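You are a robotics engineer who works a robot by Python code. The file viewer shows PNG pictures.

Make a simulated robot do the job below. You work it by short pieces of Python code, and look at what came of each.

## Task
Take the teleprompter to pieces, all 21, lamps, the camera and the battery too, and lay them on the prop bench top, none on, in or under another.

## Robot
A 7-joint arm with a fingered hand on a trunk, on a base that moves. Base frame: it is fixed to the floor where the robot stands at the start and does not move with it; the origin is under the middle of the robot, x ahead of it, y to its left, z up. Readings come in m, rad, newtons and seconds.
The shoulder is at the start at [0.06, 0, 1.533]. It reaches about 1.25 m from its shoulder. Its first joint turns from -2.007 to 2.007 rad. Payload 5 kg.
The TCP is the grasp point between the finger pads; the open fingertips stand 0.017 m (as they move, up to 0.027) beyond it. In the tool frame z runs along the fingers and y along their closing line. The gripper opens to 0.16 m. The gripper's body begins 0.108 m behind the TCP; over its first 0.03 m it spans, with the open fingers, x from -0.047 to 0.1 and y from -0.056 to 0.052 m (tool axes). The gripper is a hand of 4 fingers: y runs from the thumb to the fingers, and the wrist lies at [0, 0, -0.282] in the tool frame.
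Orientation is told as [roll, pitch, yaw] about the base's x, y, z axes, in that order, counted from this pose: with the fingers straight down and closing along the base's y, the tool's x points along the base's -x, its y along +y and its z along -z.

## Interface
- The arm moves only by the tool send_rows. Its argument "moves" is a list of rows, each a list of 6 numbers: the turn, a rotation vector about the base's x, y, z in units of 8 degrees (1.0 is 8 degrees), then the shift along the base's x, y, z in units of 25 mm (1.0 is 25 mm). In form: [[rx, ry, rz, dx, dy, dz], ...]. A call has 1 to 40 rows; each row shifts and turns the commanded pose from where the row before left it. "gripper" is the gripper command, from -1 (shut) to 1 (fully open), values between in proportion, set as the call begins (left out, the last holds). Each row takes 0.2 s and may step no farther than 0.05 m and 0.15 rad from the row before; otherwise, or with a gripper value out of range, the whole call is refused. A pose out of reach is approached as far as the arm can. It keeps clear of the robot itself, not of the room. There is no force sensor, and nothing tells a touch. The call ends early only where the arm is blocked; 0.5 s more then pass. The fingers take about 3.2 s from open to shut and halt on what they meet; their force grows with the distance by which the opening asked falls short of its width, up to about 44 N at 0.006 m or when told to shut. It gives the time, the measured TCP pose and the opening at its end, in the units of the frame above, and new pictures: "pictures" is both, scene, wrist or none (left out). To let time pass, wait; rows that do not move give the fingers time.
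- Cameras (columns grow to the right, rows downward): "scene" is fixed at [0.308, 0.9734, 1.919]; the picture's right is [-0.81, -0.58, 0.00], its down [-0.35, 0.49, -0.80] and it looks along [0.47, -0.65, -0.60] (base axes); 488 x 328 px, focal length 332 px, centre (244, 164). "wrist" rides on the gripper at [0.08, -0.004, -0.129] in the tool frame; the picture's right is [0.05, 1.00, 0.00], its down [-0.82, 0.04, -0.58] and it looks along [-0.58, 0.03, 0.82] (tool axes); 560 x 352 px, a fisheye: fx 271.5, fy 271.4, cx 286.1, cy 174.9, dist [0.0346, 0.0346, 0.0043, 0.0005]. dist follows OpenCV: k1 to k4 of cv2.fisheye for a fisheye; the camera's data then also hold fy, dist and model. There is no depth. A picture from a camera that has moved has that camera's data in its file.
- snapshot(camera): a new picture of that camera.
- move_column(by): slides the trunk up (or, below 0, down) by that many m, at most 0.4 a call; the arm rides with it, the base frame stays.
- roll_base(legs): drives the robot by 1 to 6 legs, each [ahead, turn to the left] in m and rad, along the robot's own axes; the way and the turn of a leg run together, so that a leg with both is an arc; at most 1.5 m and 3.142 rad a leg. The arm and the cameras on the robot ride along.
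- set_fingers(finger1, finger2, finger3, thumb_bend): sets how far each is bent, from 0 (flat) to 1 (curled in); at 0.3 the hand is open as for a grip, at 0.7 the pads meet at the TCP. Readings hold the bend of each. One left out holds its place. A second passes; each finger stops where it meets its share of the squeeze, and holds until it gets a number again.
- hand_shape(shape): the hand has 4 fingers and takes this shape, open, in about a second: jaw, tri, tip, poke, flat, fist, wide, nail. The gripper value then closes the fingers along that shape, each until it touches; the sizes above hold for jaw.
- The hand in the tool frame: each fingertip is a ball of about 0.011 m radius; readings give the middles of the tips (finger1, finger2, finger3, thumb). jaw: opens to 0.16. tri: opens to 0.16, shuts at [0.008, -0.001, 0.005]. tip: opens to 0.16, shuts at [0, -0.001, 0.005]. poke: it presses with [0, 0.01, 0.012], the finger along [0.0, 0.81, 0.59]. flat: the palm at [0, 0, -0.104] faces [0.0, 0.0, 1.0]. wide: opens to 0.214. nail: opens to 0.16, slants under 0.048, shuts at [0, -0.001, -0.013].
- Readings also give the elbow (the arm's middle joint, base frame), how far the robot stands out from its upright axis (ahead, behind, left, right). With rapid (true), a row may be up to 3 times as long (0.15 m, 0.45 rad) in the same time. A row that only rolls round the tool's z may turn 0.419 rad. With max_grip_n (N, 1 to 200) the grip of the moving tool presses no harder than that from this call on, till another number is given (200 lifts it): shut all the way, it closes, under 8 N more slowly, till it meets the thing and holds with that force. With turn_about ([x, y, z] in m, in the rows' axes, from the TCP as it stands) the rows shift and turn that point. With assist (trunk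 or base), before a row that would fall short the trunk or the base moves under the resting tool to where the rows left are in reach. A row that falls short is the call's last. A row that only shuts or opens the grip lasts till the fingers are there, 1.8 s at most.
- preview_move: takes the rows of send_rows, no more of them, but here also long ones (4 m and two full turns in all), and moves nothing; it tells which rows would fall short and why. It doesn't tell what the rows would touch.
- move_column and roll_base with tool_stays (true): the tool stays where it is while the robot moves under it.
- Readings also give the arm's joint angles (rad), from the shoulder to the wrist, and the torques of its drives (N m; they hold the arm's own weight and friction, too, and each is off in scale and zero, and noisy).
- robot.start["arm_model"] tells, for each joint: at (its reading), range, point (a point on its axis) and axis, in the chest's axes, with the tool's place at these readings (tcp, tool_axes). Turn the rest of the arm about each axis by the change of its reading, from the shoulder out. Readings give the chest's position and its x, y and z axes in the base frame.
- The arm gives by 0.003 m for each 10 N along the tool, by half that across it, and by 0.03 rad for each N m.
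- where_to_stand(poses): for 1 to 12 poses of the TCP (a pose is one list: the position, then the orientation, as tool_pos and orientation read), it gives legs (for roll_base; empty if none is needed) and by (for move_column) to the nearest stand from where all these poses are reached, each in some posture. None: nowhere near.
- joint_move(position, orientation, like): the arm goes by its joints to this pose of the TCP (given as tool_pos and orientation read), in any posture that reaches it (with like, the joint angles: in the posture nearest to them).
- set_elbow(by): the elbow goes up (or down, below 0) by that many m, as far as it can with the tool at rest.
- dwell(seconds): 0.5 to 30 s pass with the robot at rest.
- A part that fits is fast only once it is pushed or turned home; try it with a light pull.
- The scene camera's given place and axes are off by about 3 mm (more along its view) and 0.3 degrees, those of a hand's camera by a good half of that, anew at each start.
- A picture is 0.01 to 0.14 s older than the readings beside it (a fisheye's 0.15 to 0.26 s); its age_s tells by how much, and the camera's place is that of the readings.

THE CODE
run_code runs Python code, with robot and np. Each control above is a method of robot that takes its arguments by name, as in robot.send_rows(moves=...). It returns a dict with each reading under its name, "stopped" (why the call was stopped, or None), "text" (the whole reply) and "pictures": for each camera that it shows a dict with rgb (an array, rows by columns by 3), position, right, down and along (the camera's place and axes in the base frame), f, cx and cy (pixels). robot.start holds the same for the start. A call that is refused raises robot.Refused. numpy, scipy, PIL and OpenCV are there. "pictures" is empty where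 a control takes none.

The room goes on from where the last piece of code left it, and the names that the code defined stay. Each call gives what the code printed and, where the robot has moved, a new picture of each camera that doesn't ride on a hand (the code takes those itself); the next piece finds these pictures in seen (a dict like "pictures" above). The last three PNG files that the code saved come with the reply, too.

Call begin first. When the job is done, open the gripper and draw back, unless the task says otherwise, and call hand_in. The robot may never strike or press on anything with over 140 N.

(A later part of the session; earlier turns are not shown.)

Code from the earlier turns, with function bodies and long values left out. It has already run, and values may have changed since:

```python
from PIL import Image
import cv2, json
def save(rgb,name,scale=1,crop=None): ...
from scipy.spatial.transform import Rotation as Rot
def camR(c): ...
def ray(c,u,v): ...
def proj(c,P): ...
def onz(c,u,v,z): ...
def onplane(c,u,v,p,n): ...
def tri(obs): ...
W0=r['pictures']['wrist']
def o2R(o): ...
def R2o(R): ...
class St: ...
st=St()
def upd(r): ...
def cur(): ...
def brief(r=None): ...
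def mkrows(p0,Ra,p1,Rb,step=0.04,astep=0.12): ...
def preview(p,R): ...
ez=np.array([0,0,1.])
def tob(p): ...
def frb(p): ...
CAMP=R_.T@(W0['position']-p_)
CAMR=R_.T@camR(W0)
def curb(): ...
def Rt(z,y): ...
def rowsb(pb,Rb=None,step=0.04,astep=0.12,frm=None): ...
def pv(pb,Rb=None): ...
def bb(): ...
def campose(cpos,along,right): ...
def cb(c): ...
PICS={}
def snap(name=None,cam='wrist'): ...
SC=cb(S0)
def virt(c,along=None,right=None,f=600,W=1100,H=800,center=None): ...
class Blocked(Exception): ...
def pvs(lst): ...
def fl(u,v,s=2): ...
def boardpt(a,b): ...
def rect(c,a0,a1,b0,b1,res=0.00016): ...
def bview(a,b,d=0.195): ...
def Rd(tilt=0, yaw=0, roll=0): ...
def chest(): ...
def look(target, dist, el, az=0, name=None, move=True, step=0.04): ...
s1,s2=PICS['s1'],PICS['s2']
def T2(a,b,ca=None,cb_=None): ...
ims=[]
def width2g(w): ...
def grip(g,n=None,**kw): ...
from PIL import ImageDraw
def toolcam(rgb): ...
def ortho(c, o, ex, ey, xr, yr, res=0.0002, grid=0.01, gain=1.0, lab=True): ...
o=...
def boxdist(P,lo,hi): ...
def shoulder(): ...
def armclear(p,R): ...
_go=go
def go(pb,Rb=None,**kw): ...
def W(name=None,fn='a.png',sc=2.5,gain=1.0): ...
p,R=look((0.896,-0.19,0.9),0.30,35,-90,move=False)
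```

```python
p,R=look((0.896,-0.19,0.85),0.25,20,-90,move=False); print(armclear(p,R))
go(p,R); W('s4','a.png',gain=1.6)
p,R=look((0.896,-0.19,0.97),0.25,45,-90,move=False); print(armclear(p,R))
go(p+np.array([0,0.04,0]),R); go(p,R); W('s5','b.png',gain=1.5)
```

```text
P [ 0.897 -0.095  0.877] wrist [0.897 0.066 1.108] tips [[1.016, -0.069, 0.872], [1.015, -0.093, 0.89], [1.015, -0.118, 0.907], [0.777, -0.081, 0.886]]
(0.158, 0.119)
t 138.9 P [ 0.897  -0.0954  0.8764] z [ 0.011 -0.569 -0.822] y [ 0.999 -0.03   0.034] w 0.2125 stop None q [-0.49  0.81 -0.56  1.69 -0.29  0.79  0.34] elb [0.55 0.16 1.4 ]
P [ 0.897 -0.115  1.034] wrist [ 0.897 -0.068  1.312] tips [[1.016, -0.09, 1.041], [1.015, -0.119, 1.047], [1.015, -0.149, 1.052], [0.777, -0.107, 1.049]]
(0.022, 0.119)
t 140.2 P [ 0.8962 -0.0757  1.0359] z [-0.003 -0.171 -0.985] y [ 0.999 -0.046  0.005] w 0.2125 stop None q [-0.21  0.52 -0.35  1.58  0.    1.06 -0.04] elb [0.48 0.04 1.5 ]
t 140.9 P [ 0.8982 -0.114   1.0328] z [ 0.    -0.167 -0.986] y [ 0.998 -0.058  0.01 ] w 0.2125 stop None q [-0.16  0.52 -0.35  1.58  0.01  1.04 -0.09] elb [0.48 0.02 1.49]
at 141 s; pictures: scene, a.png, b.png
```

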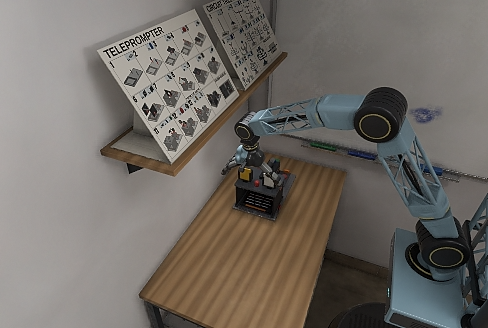

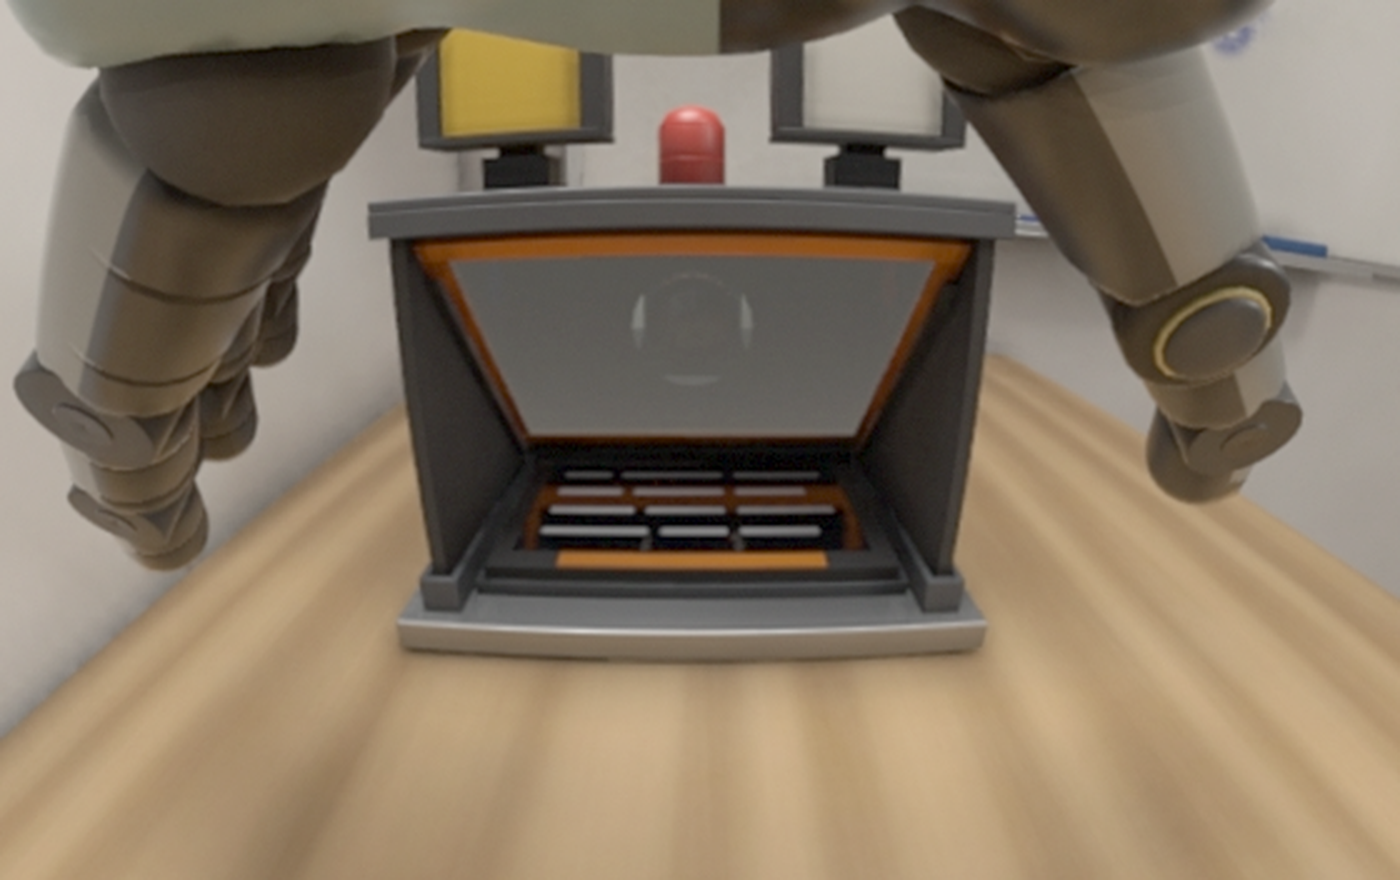

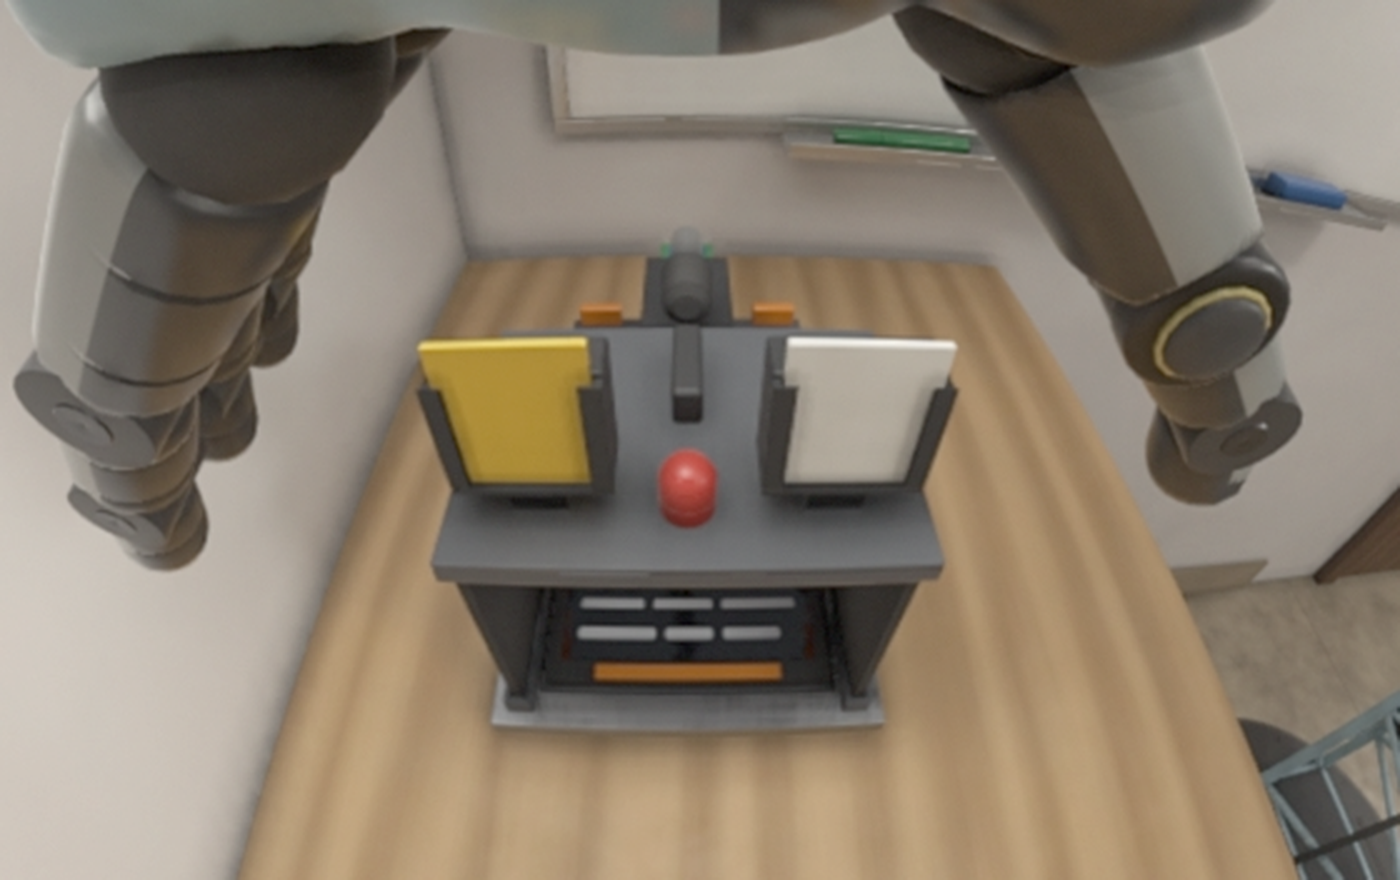

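```python
from scipy.optimize import least_squares
OBS={
'roofFN':dict(s1=(436,640),s2=(13,524),s3=(939,409),s4=(1016,204),s5=(944,563)),
'roofFF':dict(s3=(432,404),s4=(368,204),s5=(434,565)),
'roofBN':dict(s1=(869,650),s2=(309,546)),
'roofBF':dict(s1=(808,311),s2=(459,239)),
'baseFN':dict(s1=(504,788),s2=(179,708),s3=(892,657),s4=(987,623),s5=(885,723)),
'baseFF':dict(s3=(472,653),s4=(397,621),s5=(493,722)),
'baseBN':dict(s1=(1154,760),s2=(872,748)),
'baseFNbot':dict(s3=(889,667),s4=(983,646)),
'whiteN':dict(s1=(446,441),s3=(928,171),s5=(955,346)),
'whiteF':dict(s1=(493,319),s3=(777,163),s5=(786,343)),
'yelN':dict(s1=(530,228),s3=(599,161),s5=(588,343)),
'yelF':dict(s1=(555,173),s3=(449,166),s5=(419,346)),
'whiteRailN':dict(s1=(443,487),s3=(935,219),s5=(956,390)),
'yelRailF':dict(s3=(441,211),s5=(418,390)),
'tabletOrL':dict(s3=(584,608),s4=(555,566),s5=(594,679)),
'tabletOrR':dict(s3=(781,611),s4=(829,568),s5=(782,680)),
'pin':dict(s1=(1017,665),s2=(633,610)),
'dot':dict(s1=(721,689),s2=(246,591)),
'camred':dict(s1=(1046,593),s2=(701,536)),
'handleFN':dict(s1=(661,413),s5=(701,392)),
}
def adj(c,dp,dr):
    d=dict(c); R=camR(c); d['position']=c['position']+R@dp; R2=R@Rot.from_rotvec(dr).as_matrix()
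    d['right'],d['down'],d['along']=R2.T; return d
def bundle(OBS,pp=0.0004,pr=0.002):
    names=list(OBS); views=sorted({v for o in OBS.values() for v in o})
    X0=np.array([tri([(PICS[v],*fl(*uv,2.5)) for v,uv in OBS[n].items()])[0] for n in names])
    def res(x,det=False):
        he=x[:6]; vp=x[6:6+6*len(views)].reshape(-1,6); X=x[6+6*len(views):].reshape(-1,3)
        cs={v:adj(PICS[v],he[:3]+vp[i,:3],he[3:]+vp[i,3:]) for i,v in enumerate(views)}
        out=[(proj(cs[v],X[i])-np.array(fl(*uv,2.5)))/0.5 for i,n in enumerate(names) for v,uv in OBS[n].items()]
        if det: return cs,X,np.array(out)*0.5,vp
        return np.r_[np.ravel(out),he[:3]/0.0018,he[3:]/0.003,(vp[:,:3]/pp).ravel(),(vp[:,3:]/pr).ravel()]
    sol=least_squares(res,np.r_[np.zeros(6+6*len(views)),X0.ravel()],loss='soft_l1',x_scale=0.001)
    cs,X,e,vp=res(sol.x,True)
    print('he',sol.x[:6],'rms',np.sqrt((e**2).mean())); print(vp)
    for n,a,b in zip(names,X,X0): print(n,a,(a-b).round(4))
    return sol.x[:6],cs
HE,cs=bundle(OBS)
```

```text
he [ 0.0015 -0.0013 -0.0004 -0.0006  0.0019  0.0007] rms 0.28589272522461234
[[-0.      0.     -0.0006 -0.0003  0.0001  0.0003]
 [ 0.      0.0002  0.0001 -0.0027 -0.0003  0.0013]
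 [ 0.0004 -0.0003 -0.      0.0035  0.0009 -0.0043]
 [-0.0002  0.0002  0.0001 -0.0001 -0.0024 -0.0001]
 [-0.     -0.0001  0.0003  0.      0.0025  0.0009]]
roofFN [ 0.7999 -0.1527  0.939 ] [ 0.0014  0.0021 -0.001 ]
roofFF [ 0.9944 -0.1533  0.9389] [ 0.0023  0.001  -0.0012]
roofBN [ 0.7984 -0.2987  0.9391] [-0.0009  0.0019  0.    ]
roofBF [ 0.9922 -0.3011  0.94  ] [-0.0009  0.0019  0.0003]
baseFN [ 0.7904 -0.146   0.7949] [ 0.0015  0.0018 -0.0005]
baseFF [ 1.0041 -0.1465  0.7952] [ 0.0025  0.0011 -0.0014]
baseBN [ 0.7884 -0.5032  0.7928] [-0.0007  0.0024 -0.0002]
baseFNbot [ 0.789  -0.148   0.7833] [0.0035 0.0045 0.0022]
whiteN [ 0.8121 -0.1774  1.0231] [ 0.0021  0.002  -0.0016]
whiteF [ 0.8665 -0.1778  1.0225] [ 0.0023  0.0022 -0.0013]
yelN [ 0.9273 -0.1781  1.0227] [ 0.0023  0.0023 -0.0011]
yelF [ 0.9819 -0.1788  1.0231] [ 0.0023  0.0023 -0.0009]
whiteRailN [ 0.8091 -0.1732  1.008 ] [ 0.002   0.0017 -0.0014]
yelRailF [ 0.9858 -0.1755  1.0076] [ 0.004  -0.0016 -0.0028]
tabletOrL [ 0.9478 -0.1695  0.8074] [ 0.0023  0.0013 -0.001 ]
tabletOrR [ 0.847  -0.1683  0.8075] [ 0.0024  0.0017 -0.0006]
pin [ 0.8274 -0.3956  0.8584] [-0.0007  0.0021 -0.    ]
dot [ 0.8022 -0.251   0.9022] [-0.0009  0.002   0.0002]
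camred [ 0.8657 -0.424   0.8587] [-0.0009  0.0022 -0.    ]
handleFN [ 0.8911 -0.2277  0.9597] [ 0.0019  0.0015 -0.0017]
at 141 s; pictures: none, as the robot has not moved
```

```python
for v in cs: PICS[v]=cs[v]
def snap(name=None,cam='wrist'):
    c=cb(robot.snapshot(camera=cam)['pictures'][cam])
    if cam=='wrist': c=adj(c,HE[:3],HE[3:])
    if name: PICS[name]=c
    return c
s1,s2,s3,s4,s5=[PICS['s%d'%i] for i in range(1,6)]
ZT=0.784
BOX=dict(table=((0.55,-0.67,0.7),(1.15,0.396,ZT)),base=((0.789,-0.504,0.78),(1.004,-0.146,0.795)),
 rails=((0.80,-0.302,0.79),(0.994,-0.152,0.808)),
 sideN=((0.804,-0.297,0.795),(0.812,-0.157,0.934)),sideF=((0.981,-0.297,0.795),(0.989,-0.157,0.934)),back=((0.81,-0.296,0.795),(0.985,-0.288,0.934)),
 roof=((0.799,-0.301,0.927),(0.994,-0.153,0.939)),handle=((0.891,-0.278,0.939),(0.902,-0.227,0.96)),
 lampN=((0.808,-0.204,0.95),(0.871,-0.174,1.008)),lampF=((0.923,-0.205,0.95),(0.986,-0.175,1.008)),
 white=((0.812,-0.182,0.955),(0.8665,-0.1776,1.023)),yellow=((0.9273,-0.1825,0.955),(0.982,-0.1784,1.023)),
 tally=((0.886,-0.192,0.939),(0.908,-0.17,0.972)),
 cam=((0.868,-0.44,0.84),(0.922,-0.353,0.903)),lens=((0.873,-0.353,0.85),(0.917,-0.312,0.894)),mic=((0.881,-0.409,0.903),(0.909,-0.324,0.952)),
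 card=((0.883,-0.4255,0.9),(0.907,-0.4225,0.922)),batt=((0.877,-0.464,0.85),(0.913,-0.44,0.902)),
 sled=((0.809,-0.451,0.835),(0.982,-0.34,0.841)),nutN=((0.813,-0.41,0.84),(0.842,-0.381,0.858)),nutF=((0.949,-0.41,0.84),(0.978,-0.381,0.858)),
 tabN=((0.812,-0.448,0.84),(0.845,-0.439,0.855)),tabF=((0.946,-0.448,0.84),(0.979,-0.439,0.855)))
def tips_for(shape,w):
    y=w/2+0.011
    act={'jaw':(1,1,1),'wide':(1,1,1),'tip':(0,1,0),'tri':(1,1,0),'nail':(0,1,0)}[shape]
    idle=(0.124,-0.015) if w>0.03 else (0.124-0.019*(0.03-w)/0.03,-0.015+0.015*(0.03-w)/0.03)
    zz=0.006-max(0,w-0.16)*0.33
    T=[[x,y,zz] if a else [x,*idle] for x,a in zip((0.03,0,-0.03),act)]
    return T+[[0,-y-0.002,zz-0.002]]
def handpts(T):
    P=[];Rr=[];N=[]
    for i,t in enumerate(T):
        t=np.array(t,float); s_=-1 if i==3 else 1; a=t[1]*s_
        dy=np.interp(a,[0.008,0.036,0.091,0.125],[0.0235,0.048,0.087,0.107]); 
        my=np.interp(a,[0.008,0.036,0.091,0.125],[0.052,0.07,0.078,0.08] if i==3 else [0.042,0.061,0.072,0.078])
        ch=[t,np.array([t[0],s_*dy,t[2]-0.022]),np.array([t[0],s_*my,-0.053]),np.array([t[0],s_*0.038,-0.11])]
        rad=[0.011,0.012,0.014,0.015]
        for k in range(3):
            for f in np.linspace(0,1,4,endpoint=False):
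                P.append(ch[k]+(ch[k+1]-ch[k])*f); Rr.append(rad[k]+(rad[k+1]-rad[k])*f); N.append(['f1','f2','f3','th'][i]+'.%d'%k)
    for x in np.linspace(-0.04,0.04,5):
        for y in np.linspace(-0.047,0.045,5):
            for z in (-0.115,-0.14,-0.165): P.append([x,y,z]);Rr.append(0.011);N.append('palm')
    for x in (0.06,0.085):
        for y in (-0.02,0.012): P.append([x,y,-0.135]);Rr.append(0.02);N.append('camera')
    for z,r_ in ((-0.21,0.045),(-0.25,0.05),(-0.282,0.065)): P.append([0,0,z]);Rr.append(r_);N.append('wrist')
    return np.array(P),np.array(Rr),N
def clear(p,R,T,skip=(),thr=0.012):
    P,Rr,N=handpts(T); P=P@R.T+p; out=[]
    for n,(lo,hi) in BOX.items():
        if n in skip: continue
        d=boxdist(P,lo,hi)-Rr; i=d.argmin()
        if d[i]<thr: out.append((n,N[i],round(float(d[i])*1000,1)))
    return sorted(out,key=lambda x:x[2])
PINCH=np.array([0,-0.001,0.005])
def tcp_for(c,R,pinch=PINCH): return np.array(c,float)-R@pinch
def mv(dp,rv=(0,0,0),step=0.01,astep=0.08,quiet=True,**kw):
    # relative move of the commanded pose, bench axes
    dp=frb(dp); rv=frb(rv); n=int(max(1,np.ceil(np.linalg.norm(dp)/step-1e-9),np.ceil(np.linalg.norm(rv)/astep-1e-9)))
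    rows=[list(map(float,np.r_[rv/n/np.radians(8),dp/n/0.025]))]*n
    while rows:
        r=upd(robot.send_rows(moves=rows[:40],**kw)); rows=rows[40:]
        if r['stopped']: bb(); raise Blocked(r['stopped'])
    if not quiet: bb()
    return r
def setw(w,n=None):
    g=-1.0 if w<=0 else width2g(w); last=None
    for i in range(4):
        r=grip(g,n)
        if last is not None and abs(r['gripper_width']-last)<0.0006: break
        last=r['gripper_width']
    return r['gripper_width']
def shape(s_): upd(robot.hand_shape(shape=s_))
def tipsb():
    p,R=curb(); return np.array(st.r['fingertips'])@R.T+p
def fine(p,R,tol=0.0012,n=3,**kw):
    go(p,R,quiet=True,**kw)
    for i in range(n):
        q,Q=curb()
        if np.linalg.norm(q-p)<tol and np.linalg.norm(Rot.from_matrix(Q@R.T).as_rotvec())<0.012: break
        go(p,R,quiet=True)
    bb()
YAW0=-0.35
Rg=Rd(55,-90+YAW0); cY=np.array([0.9546,-0.1805,1.0195]); pg=tcp_for(cY,Rg)
print(clear(pg,Rg,tips_for('tip',0.075)),clear(pg,Rg,tips_for('tip',0.0545)),armclear(pg+[0,0,0.07],Rg))
Rp=Rd(-27,-90); pp=tcp_for((0.605,-0.205,ZT+0.013),Rp); print(clear(pp,Rp,tips_for('tip',0.07)))
print(pvs([(pg+[0,0.06,0.02],Rg),(pg,Rg),(pg+[0,0,0.07],Rg),((0.75,-0.05,1.0),Rd(10,-90)),(pp+[0,0,0.08],Rp),(pp,Rp)]))
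```

```text
[('lampF', 'f2.0', 10.1), ('yellow', 'f2.0', 11.1)] [('yellow', 'f2.0', 0.8), ('lampF', 'f2.0', 2.5)] (0.048, 0.06)
[('table', 'f2.0', 1.1)]
9 every row is in reach
at 141 s; pictures: scene
```

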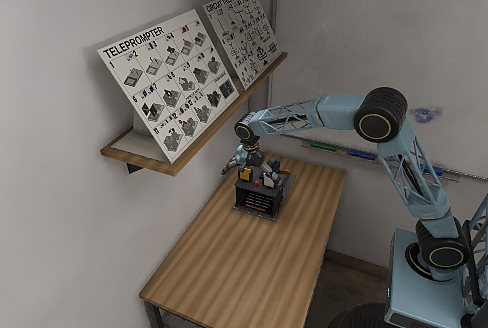

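```python
go((0.86,0.0,1.0),Rd(5,-90))
shape('tip'); go((0.72,0.05,0.86),Rd(0,-90),gripper=width2g(0.03)); setw(0.03)
fine(np.array([0.72,0.05,0.812]),Rd(0,-90))
p0=curb()[0]
for i in range(1,10):
    r=mv((0,0,-0.002)); T=np.array(r['fingertips']); 
    print(i,round(p0[2]-0.002*i,4),curb()[0][2].round(4),T[1],T[3],tipsb()[[1,3],2]-0.011,np.round(r['joint torques'],1))
    if curb()[0][2]-(p0[2]-0.002*i)>0.0022 or T[1,2]<0.003: break
mv((0,0,0.06),step=0.02)
```

```text
t 142.1 P [0.8601 0.0002 1.0007] z [ 0.004 -0.097 -0.995] y [1.    0.006 0.003] w 0.2125 stop None q [-0.26  0.48 -0.28  1.72  0.04  0.96 -0.01] elb [0.46 0.05 1.51]
t 144.7 P [0.7199 0.05   0.8588] z [ 0.006  0.001 -1.   ] y [1.    0.002 0.006] w 0.0806 stop None q [-0.28  0.45 -0.21  2.17  0.18  0.54 -0.06] elb [0.44 0.06 1.51]
t 147.7 P [0.7194 0.0491 0.8123] z [-0.001  0.002 -1.   ] y [ 1.    -0.002 -0.001] w 0.0299 stop None q [-0.25  0.54 -0.18  2.17  0.21  0.45 -0.08] elb [0.48 0.06 1.49]
1 0.8103 0.8097 [0.0002 0.0247 0.0054] [-0.0006 -0.0273  0.0043] [0.7933 0.7944] [ -9.3 -37.4  -1.2 -11.4  -0.   -0.1   0.4]
2 0.8083 0.809 [0.0002 0.0247 0.0054] [-0.0006 -0.0273  0.0043] [0.7926 0.7937] [ -8.8 -35.9  -1.4 -10.3   0.1  -0.2   0.5]
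3 0.8063 0.805 [0.0002 0.0247 0.0054] [-0.0006 -0.0273  0.0043] [0.7886 0.7897] [ -8.5 -35.5  -0.6 -12.8  -0.2  -0.1   0.3]
4 0.8043 0.8046 [0.0002 0.0247 0.0054] [-0.0006 -0.0273  0.0043] [0.7882 0.7893] [ -8.5 -35.   -0.7 -10.7  -0.   -0.1   0.3]
5 0.8023 0.8013 [0.0002 0.0247 0.0054] [-0.0006 -0.0273  0.0043] [0.7849 0.786 ] [ -8.7 -35.2  -1.7 -10.6  -0.   -0.2   0.4]
6 0.8003 0.7999 [0.0002 0.0247 0.0054] [-0.0006 -0.0273  0.0043] [0.7835 0.7846] [ -9.  -36.3  -0.5 -12.1   0.1  -0.2   0.5]
7 0.7983 0.7985 [0.0002 0.0247 0.0054] [-0.0006 -0.0273  0.0043] [0.7821 0.7832] [-10.6 -36.6  -1.1 -11.1  -0.3  -0.3   0.3]
8 0.7963 0.7984 [0.0002 0.0247 0.0054] [-0.0006 -0.0273  0.0043] [0.782  0.7831] [ -9.8 -33.   -1.1 -10.   -0.2  -0.2   0.5]
9 0.7943 0.7983 [0.0002 0.0247 0.0054] [-0.0006 -0.0273  0.0043] [0.7818 0.7831] [ -7.3 -31.2  -0.8  -8.2   0.   -0.4   0.5]
at 153 s; pictures: scene
```

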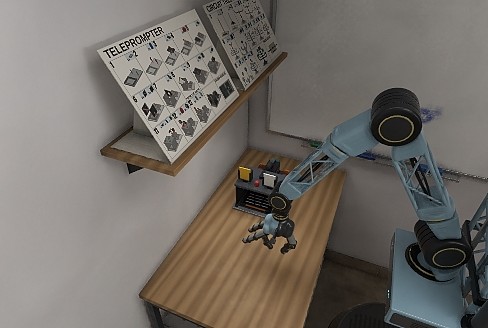

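```python
ZT=0.7825; BOX['table']=((0.55,-0.67,0.7),(1.15,0.396,ZT))
def overlay(c,boxes=(),pts=(),sc=2.5,fn='a.png',gain=1.4,crop=None):
    a=np.rot90(c['rgb'],2); a=(255*(a/255.)**(1/gain)).astype(np.uint8)
    im=Image.fromarray(a).resize((int(560*sc),int(352*sc)),Image.LANCZOS); d=ImageDraw.Draw(im)
    def px(P):
        q=proj(c,P); return np.stack([(559.5-q[...,0])*sc,(351.5-q[...,1])*sc],-1)
    for b in boxes:
        lo,hi=BOX[b] if isinstance(b,str) else b
        C=np.array([[x,y,z] for x in (lo[0],hi[0]) for y in (lo[1],hi[1]) for z in (lo[2],hi[2])])
        for i in range(8):
            for j in (1,2,4):
                if not i&j: d.line([tuple(x) for x in px(np.linspace(C[i],C[i|j],8))],fill=(0,255,0))
    for P in pts:
        x,y=px(np.array(P,float)); d.ellipse([x-3,y-3,x+3,y+3],outline=(255,0,255))
    if crop: im=im.crop([int(k*sc/2.5) for k in crop])
    im.save(fn)
go((0.9,-0.03,0.98),Rd(30,-90),gripper=width2g(0.078))
go(pg-Rg[:,2]*0.06,Rg); setw(0.078)
c=snap('y0'); overlay(c,['yellow','white'],fn='a.png')
```

```text
t 154.8 P [ 0.9    -0.0293  0.9806] z [-0.007 -0.497 -0.868] y [ 1.    -0.001 -0.008] w 0.0774 stop None q [-0.52  0.67 -0.53  1.61 -0.24  1.    0.22] elb [0.5  0.15 1.45]
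t 156.2 P [ 0.9555 -0.1262  1.0561] z [-0.003 -0.819 -0.574] y [ 1.    -0.005  0.002] w 0.0774 stop None q [-0.58  0.82 -0.72  1.44 -0.51  1.12  0.29] elb [0.54 0.18 1.4 ]
at 157 s; pictures: scene, a.png
```

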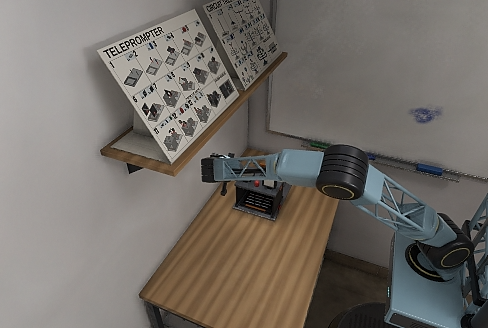

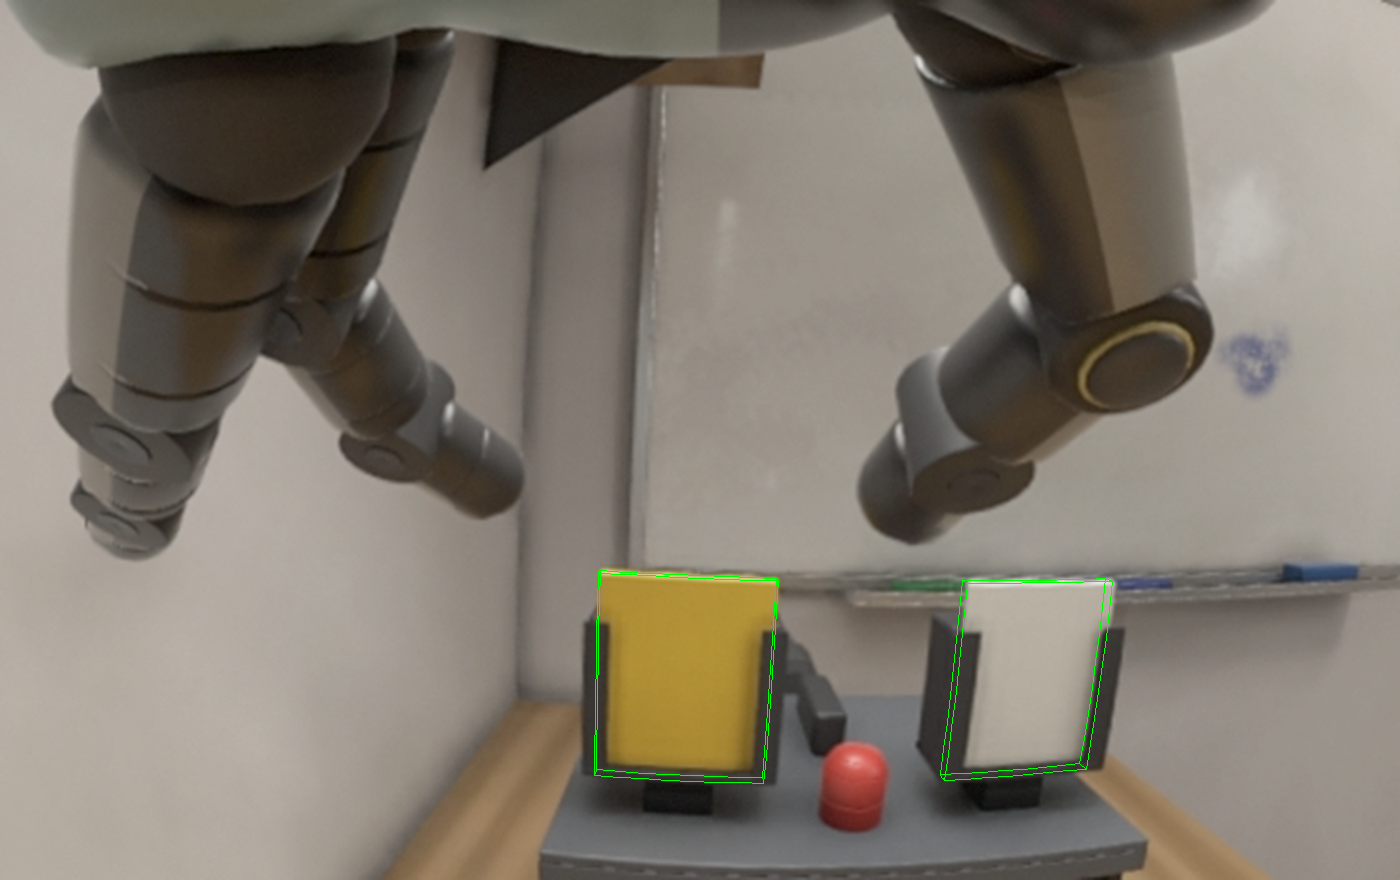

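```python
fine(pg,Rg,step=0.015)
print(tipsb())
W('y1','a.png',gain=1.4)
print(setw(0,10)); print(st.r['fingertips']); print(tipsb())
W('y2','b.png',gain=1.4)
```

```text
t 158.2 P [ 0.955  -0.1765  1.0216] z [-0.007 -0.82  -0.572] y [ 1.    -0.008  0.   ] w 0.0774 stop None q [-0.52  0.86 -0.72  1.48 -0.52  1.02  0.3 ] elb [0.56 0.17 1.39]
[[ 1.0804 -0.1482  1.0054]
 [ 1.0039 -0.1817  1.0185]
 [ 1.0801 -0.1825  1.0547]
 [ 0.9028 -0.1795  1.0193]]
0.0482
[[0.0302, 0.1001, 0.0024], [0.0001, 0.0342, 0.0065], [-0.0304, 0.0985, 0.0023], [-0.0002, -0.0363, 0.0039]]
[[ 1.0553 -0.1643  0.997 ]
 [ 0.9892 -0.1843  1.0192]
 [ 1.0533 -0.1989  1.0467]
 [ 0.9187 -0.1816  1.0209]]
at 161 s; pictures: scene, a.png, b.png
```

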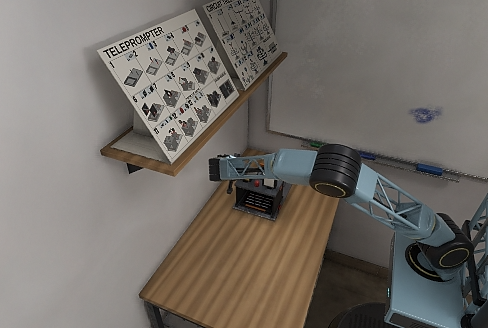

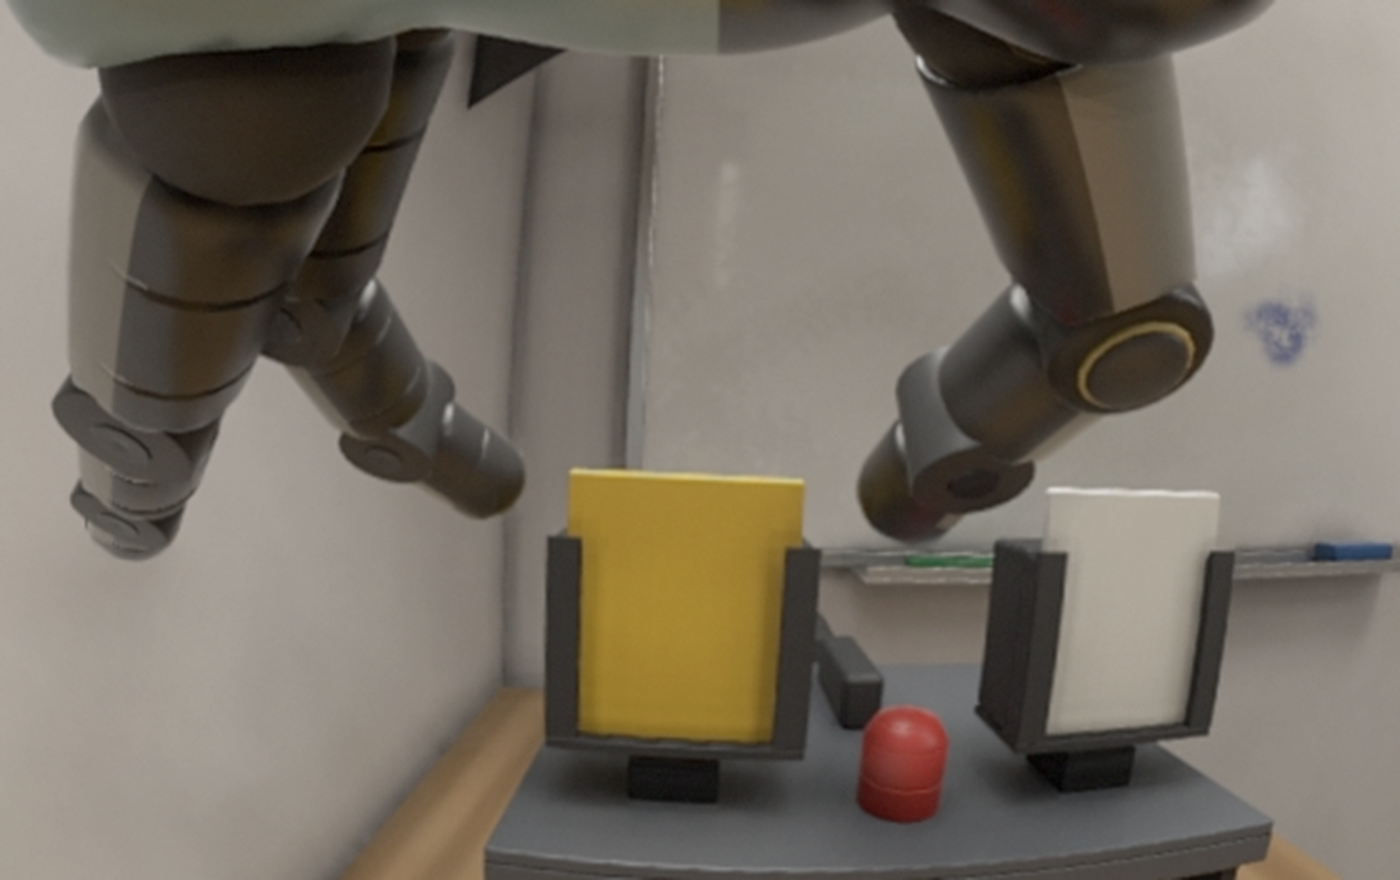

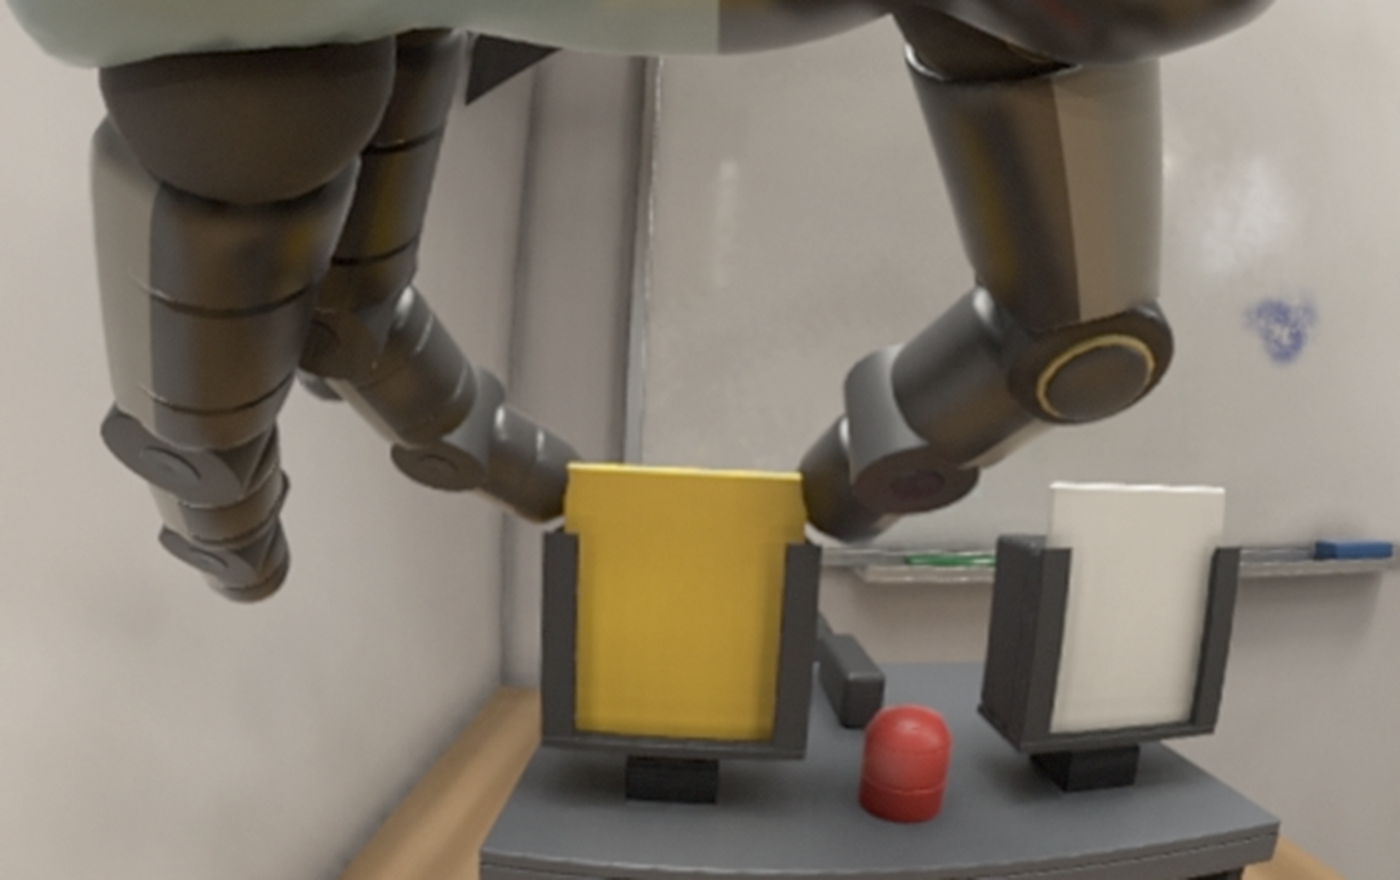

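```python
print(setw(0.04,10)); print(st.r['fingertips']); bb()
mv((0,0,0.012),step=0.004,quiet=False)
W('y3','a.png',gain=1.4); print(st.r['fingertips'])
```

```text
0.0482
[[0.0298, 0.0963, 0.0049], [0.0001, 0.0342, 0.0065], [-0.0302, 0.0954, 0.0046], [-0.0002, -0.0363, 0.0039]]
t 161.7 P [ 0.955  -0.1787  1.023 ] z [-0.007 -0.82  -0.572] y [ 1.    -0.01   0.001] w 0.0482 stop None q [-0.52  0.86 -0.72  1.48 -0.52  1.03  0.3 ] elb [0.56 0.17 1.39]
t 162.7 P [ 0.9552 -0.1779  1.034 ] z [-0.008 -0.819 -0.574] y [ 1.    -0.01   0.001] w 0.0483 stop None q [-0.52  0.84 -0.72  1.47 -0.52  1.04  0.29] elb [0.55 0.16 1.39]
[[0.0298, 0.0963, 0.0049], [0.0001, 0.0342, 0.0065], [-0.0302, 0.0954, 0.0046], [0.0, -0.0355, 0.004]]
at 163 s; pictures: scene, a.png
```

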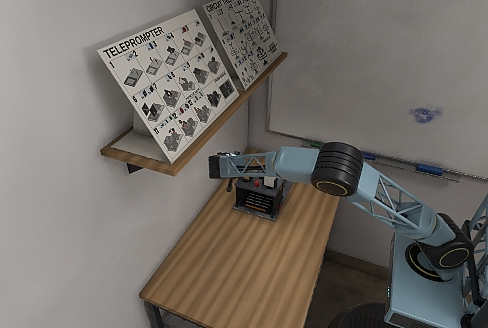

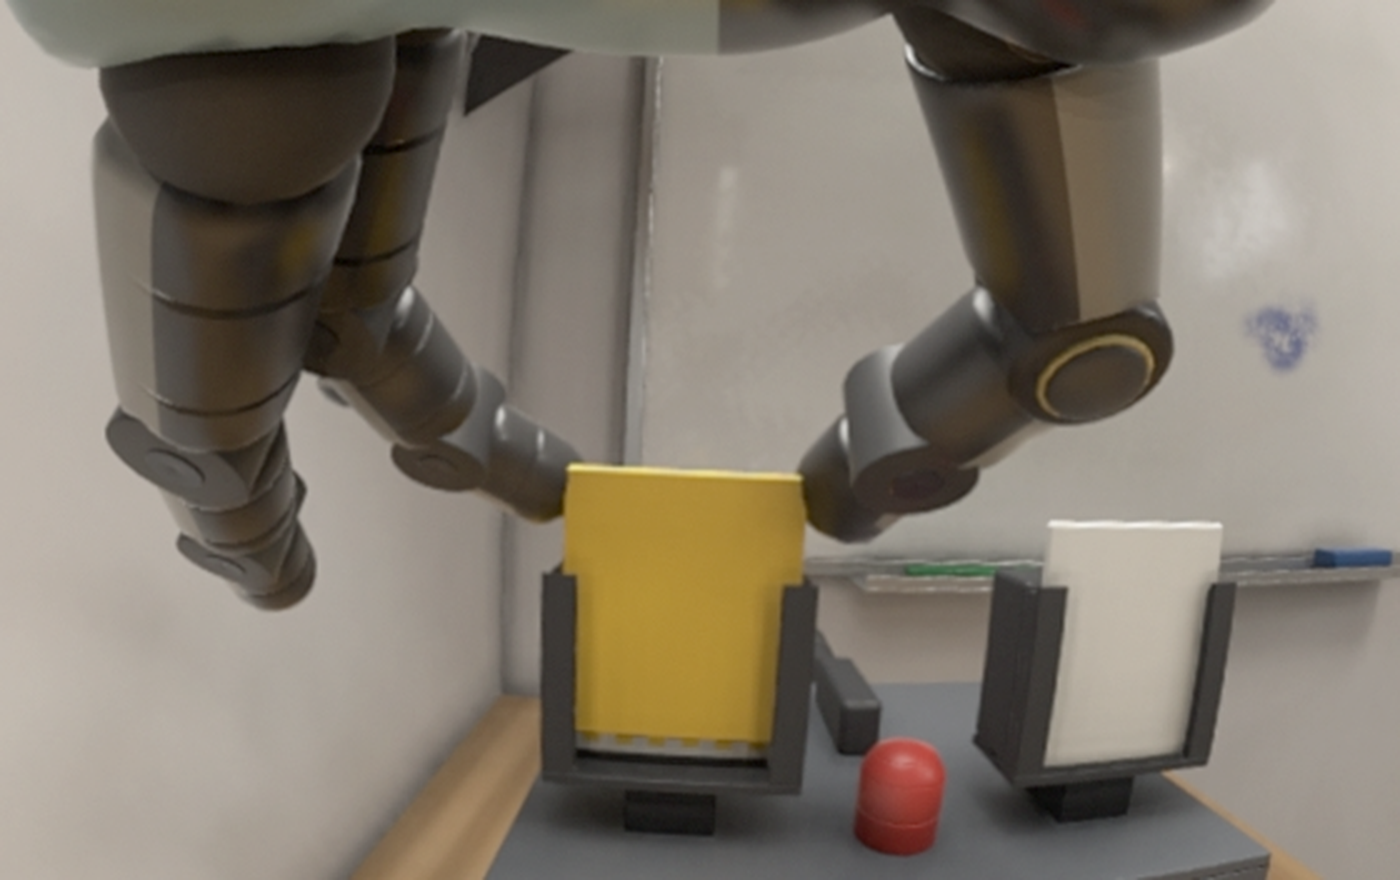

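```python
r=upd(robot.set_fingers(finger1=0.0,finger3=0.0)); print(r['gripper_width'],r['bend'],r['fingertips'],r['shape'])
upd(robot.dwell(seconds=1)); print(st.r['gripper_width'],st.r['fingertips'])
mv((0,0,0.012),step=0.004,quiet=False)
W('y4','a.png',gain=1.4,sc=2); print(st.r['fingertips'])
```

```text
0.1362 [0.13, 0.58, 0.14, 0.58] [[0.0305, 0.111, -0.0041], [0.0001, 0.0342, 0.0065], [-0.0296, 0.1098, -0.0037], [0.0, -0.0355, 0.004]] fingers
0.1381 [[0.0295, 0.1127, -0.0058], [0.0001, 0.0342, 0.0065], [-0.03, 0.1127, -0.0045], [0.0, -0.0355, 0.004]]
t 165.7 P [ 0.9534 -0.1799  1.0475] z [-0.009 -0.821 -0.571] y [ 1.    -0.012  0.001] w 0.134 stop None q [-0.52  0.83 -0.73  1.46 -0.52  1.05  0.27] elb [0.55 0.16 1.4 ]
[[0.0299, 0.1147, -0.0056], [0.0, 0.0234, 0.0035], [-0.03, 0.1127, -0.0045], [0.0002, -0.0319, 0.0033]]
at 166 s; pictures: scene, a.png
```

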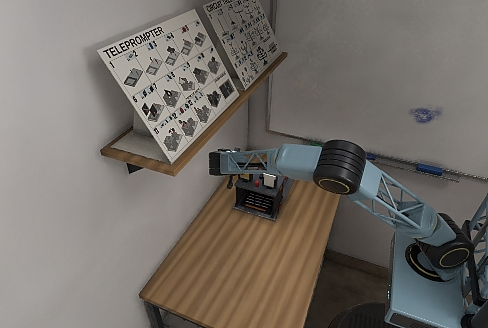

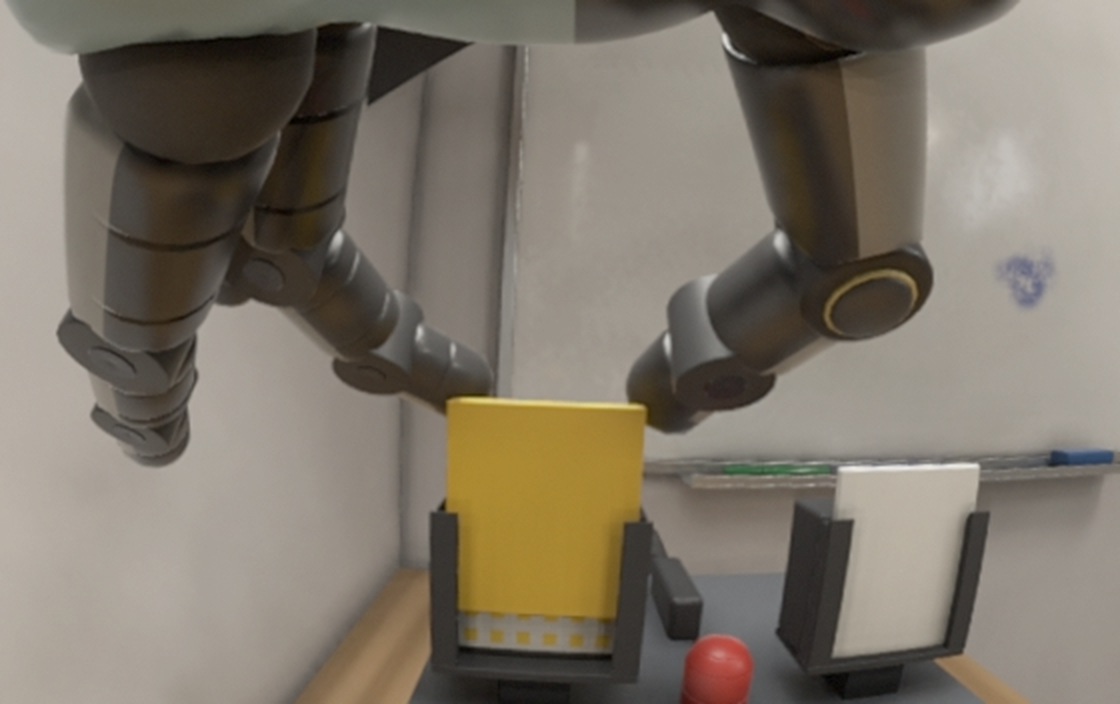

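```python
upd(robot.dwell(seconds=0.5)); print(st.r['fingertips']); W('y5','a.png',gain=1.4,sc=2)
r=upd(robot.set_fingers(finger2=0.5,thumb_bend=0.5)); print(r['fingertips'])
W('y6','b.png',gain=1.4,sc=2); bb()
```

```text
[[0.0299, 0.1235, -0.0136], [-0.0001, 0.0256, 0.0048], [-0.0305, 0.1166, -0.0065], [0.0002, -0.0319, 0.0033]]
[[0.0304, 0.1263, -0.0167], [0.0005, 0.0435, 0.0066], [-0.0302, 0.1201, -0.0111], [-0.0003, -0.0524, 0.0038]]
t 167.5 P [ 0.9545 -0.1775  1.0475] z [-0.004 -0.82  -0.572] y [ 1.    -0.005  0.001] w 0.1664 stop None q [-0.52  0.83 -0.73  1.46 -0.52  1.05  0.27] elb [0.55 0.17 1.4 ]
at 167 s; pictures: scene, a.png, b.png
```

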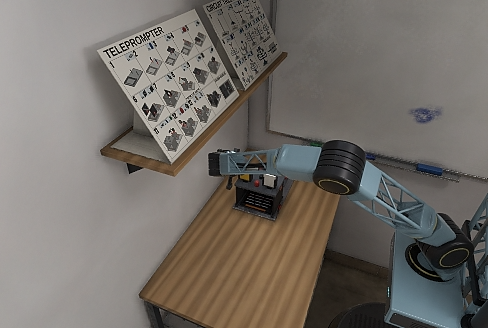

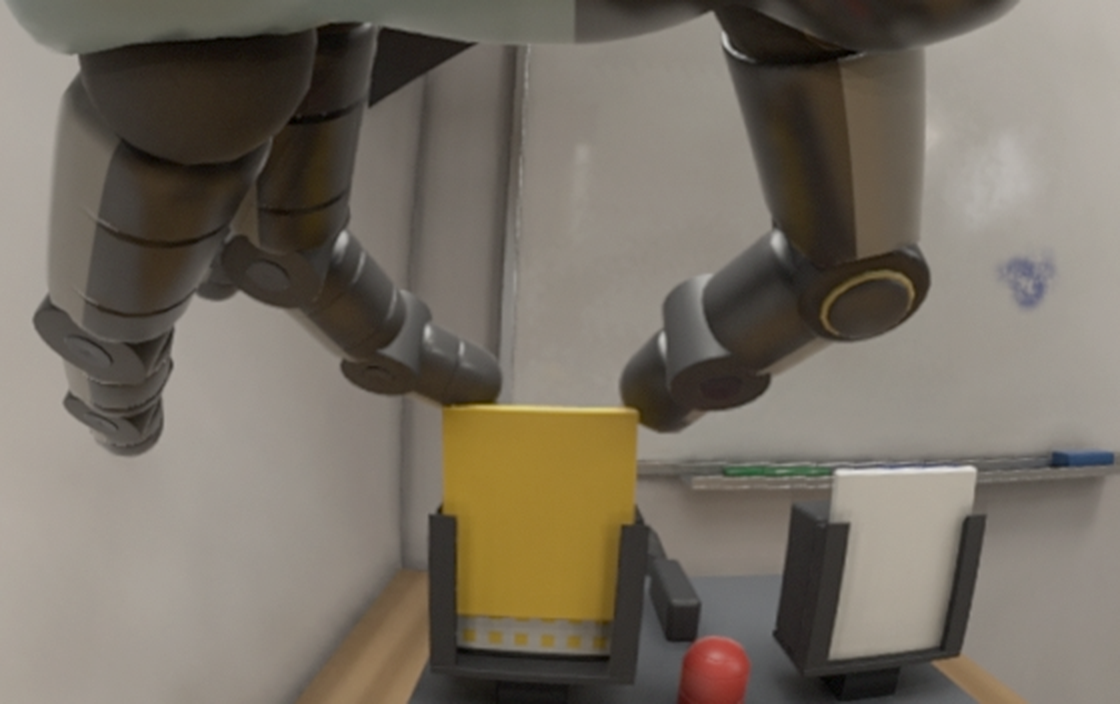

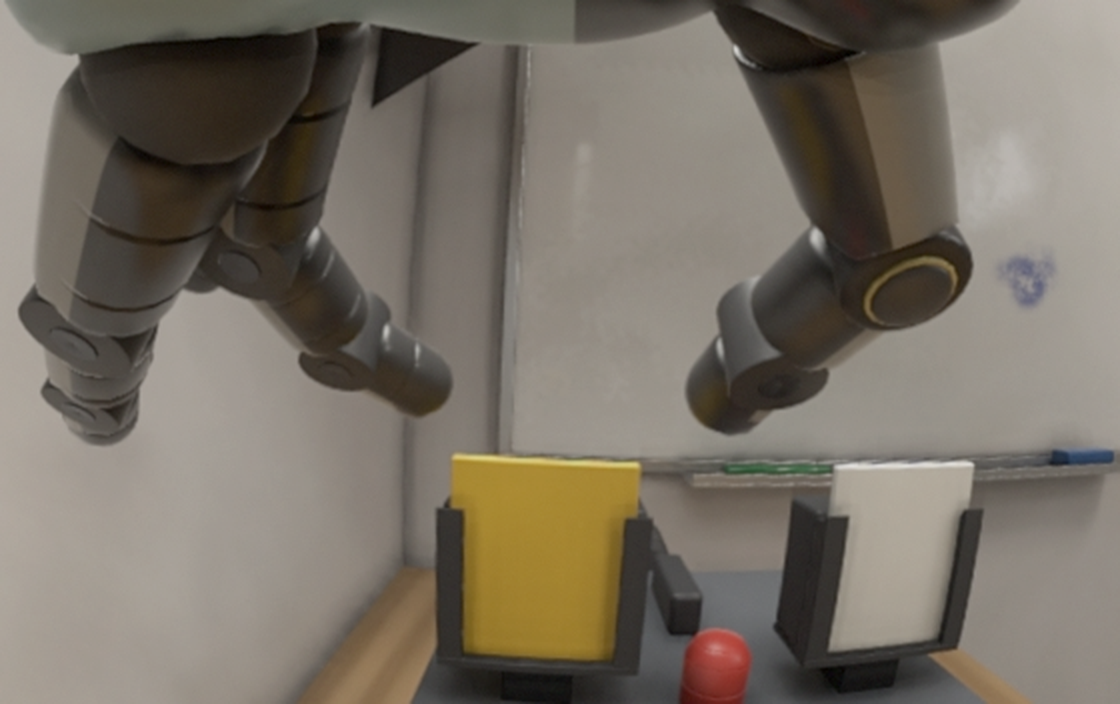

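```python
T1=np.array([[1.0039,-0.1817,1.0185],[0.9028,-0.1795,1.0193]])
overlay(PICS['y1'],['yellow'],T1,sc=6,fn='a.png',crop=(420,400,1000,780))
T2_=np.array([[0.9892,-0.1843,1.0192],[0.9187,-0.1816,1.0209]])
overlay(PICS['y2'],['yellow'],T2_,sc=6,fn='b.png',crop=(420,400,1000,780))
overlay(PICS['s1'],['yellow','white'],sc=6,fn='c.png',crop=(400,150,700,620))
```

```text
at 167 s; pictures: a.png, b.png, c.png
```

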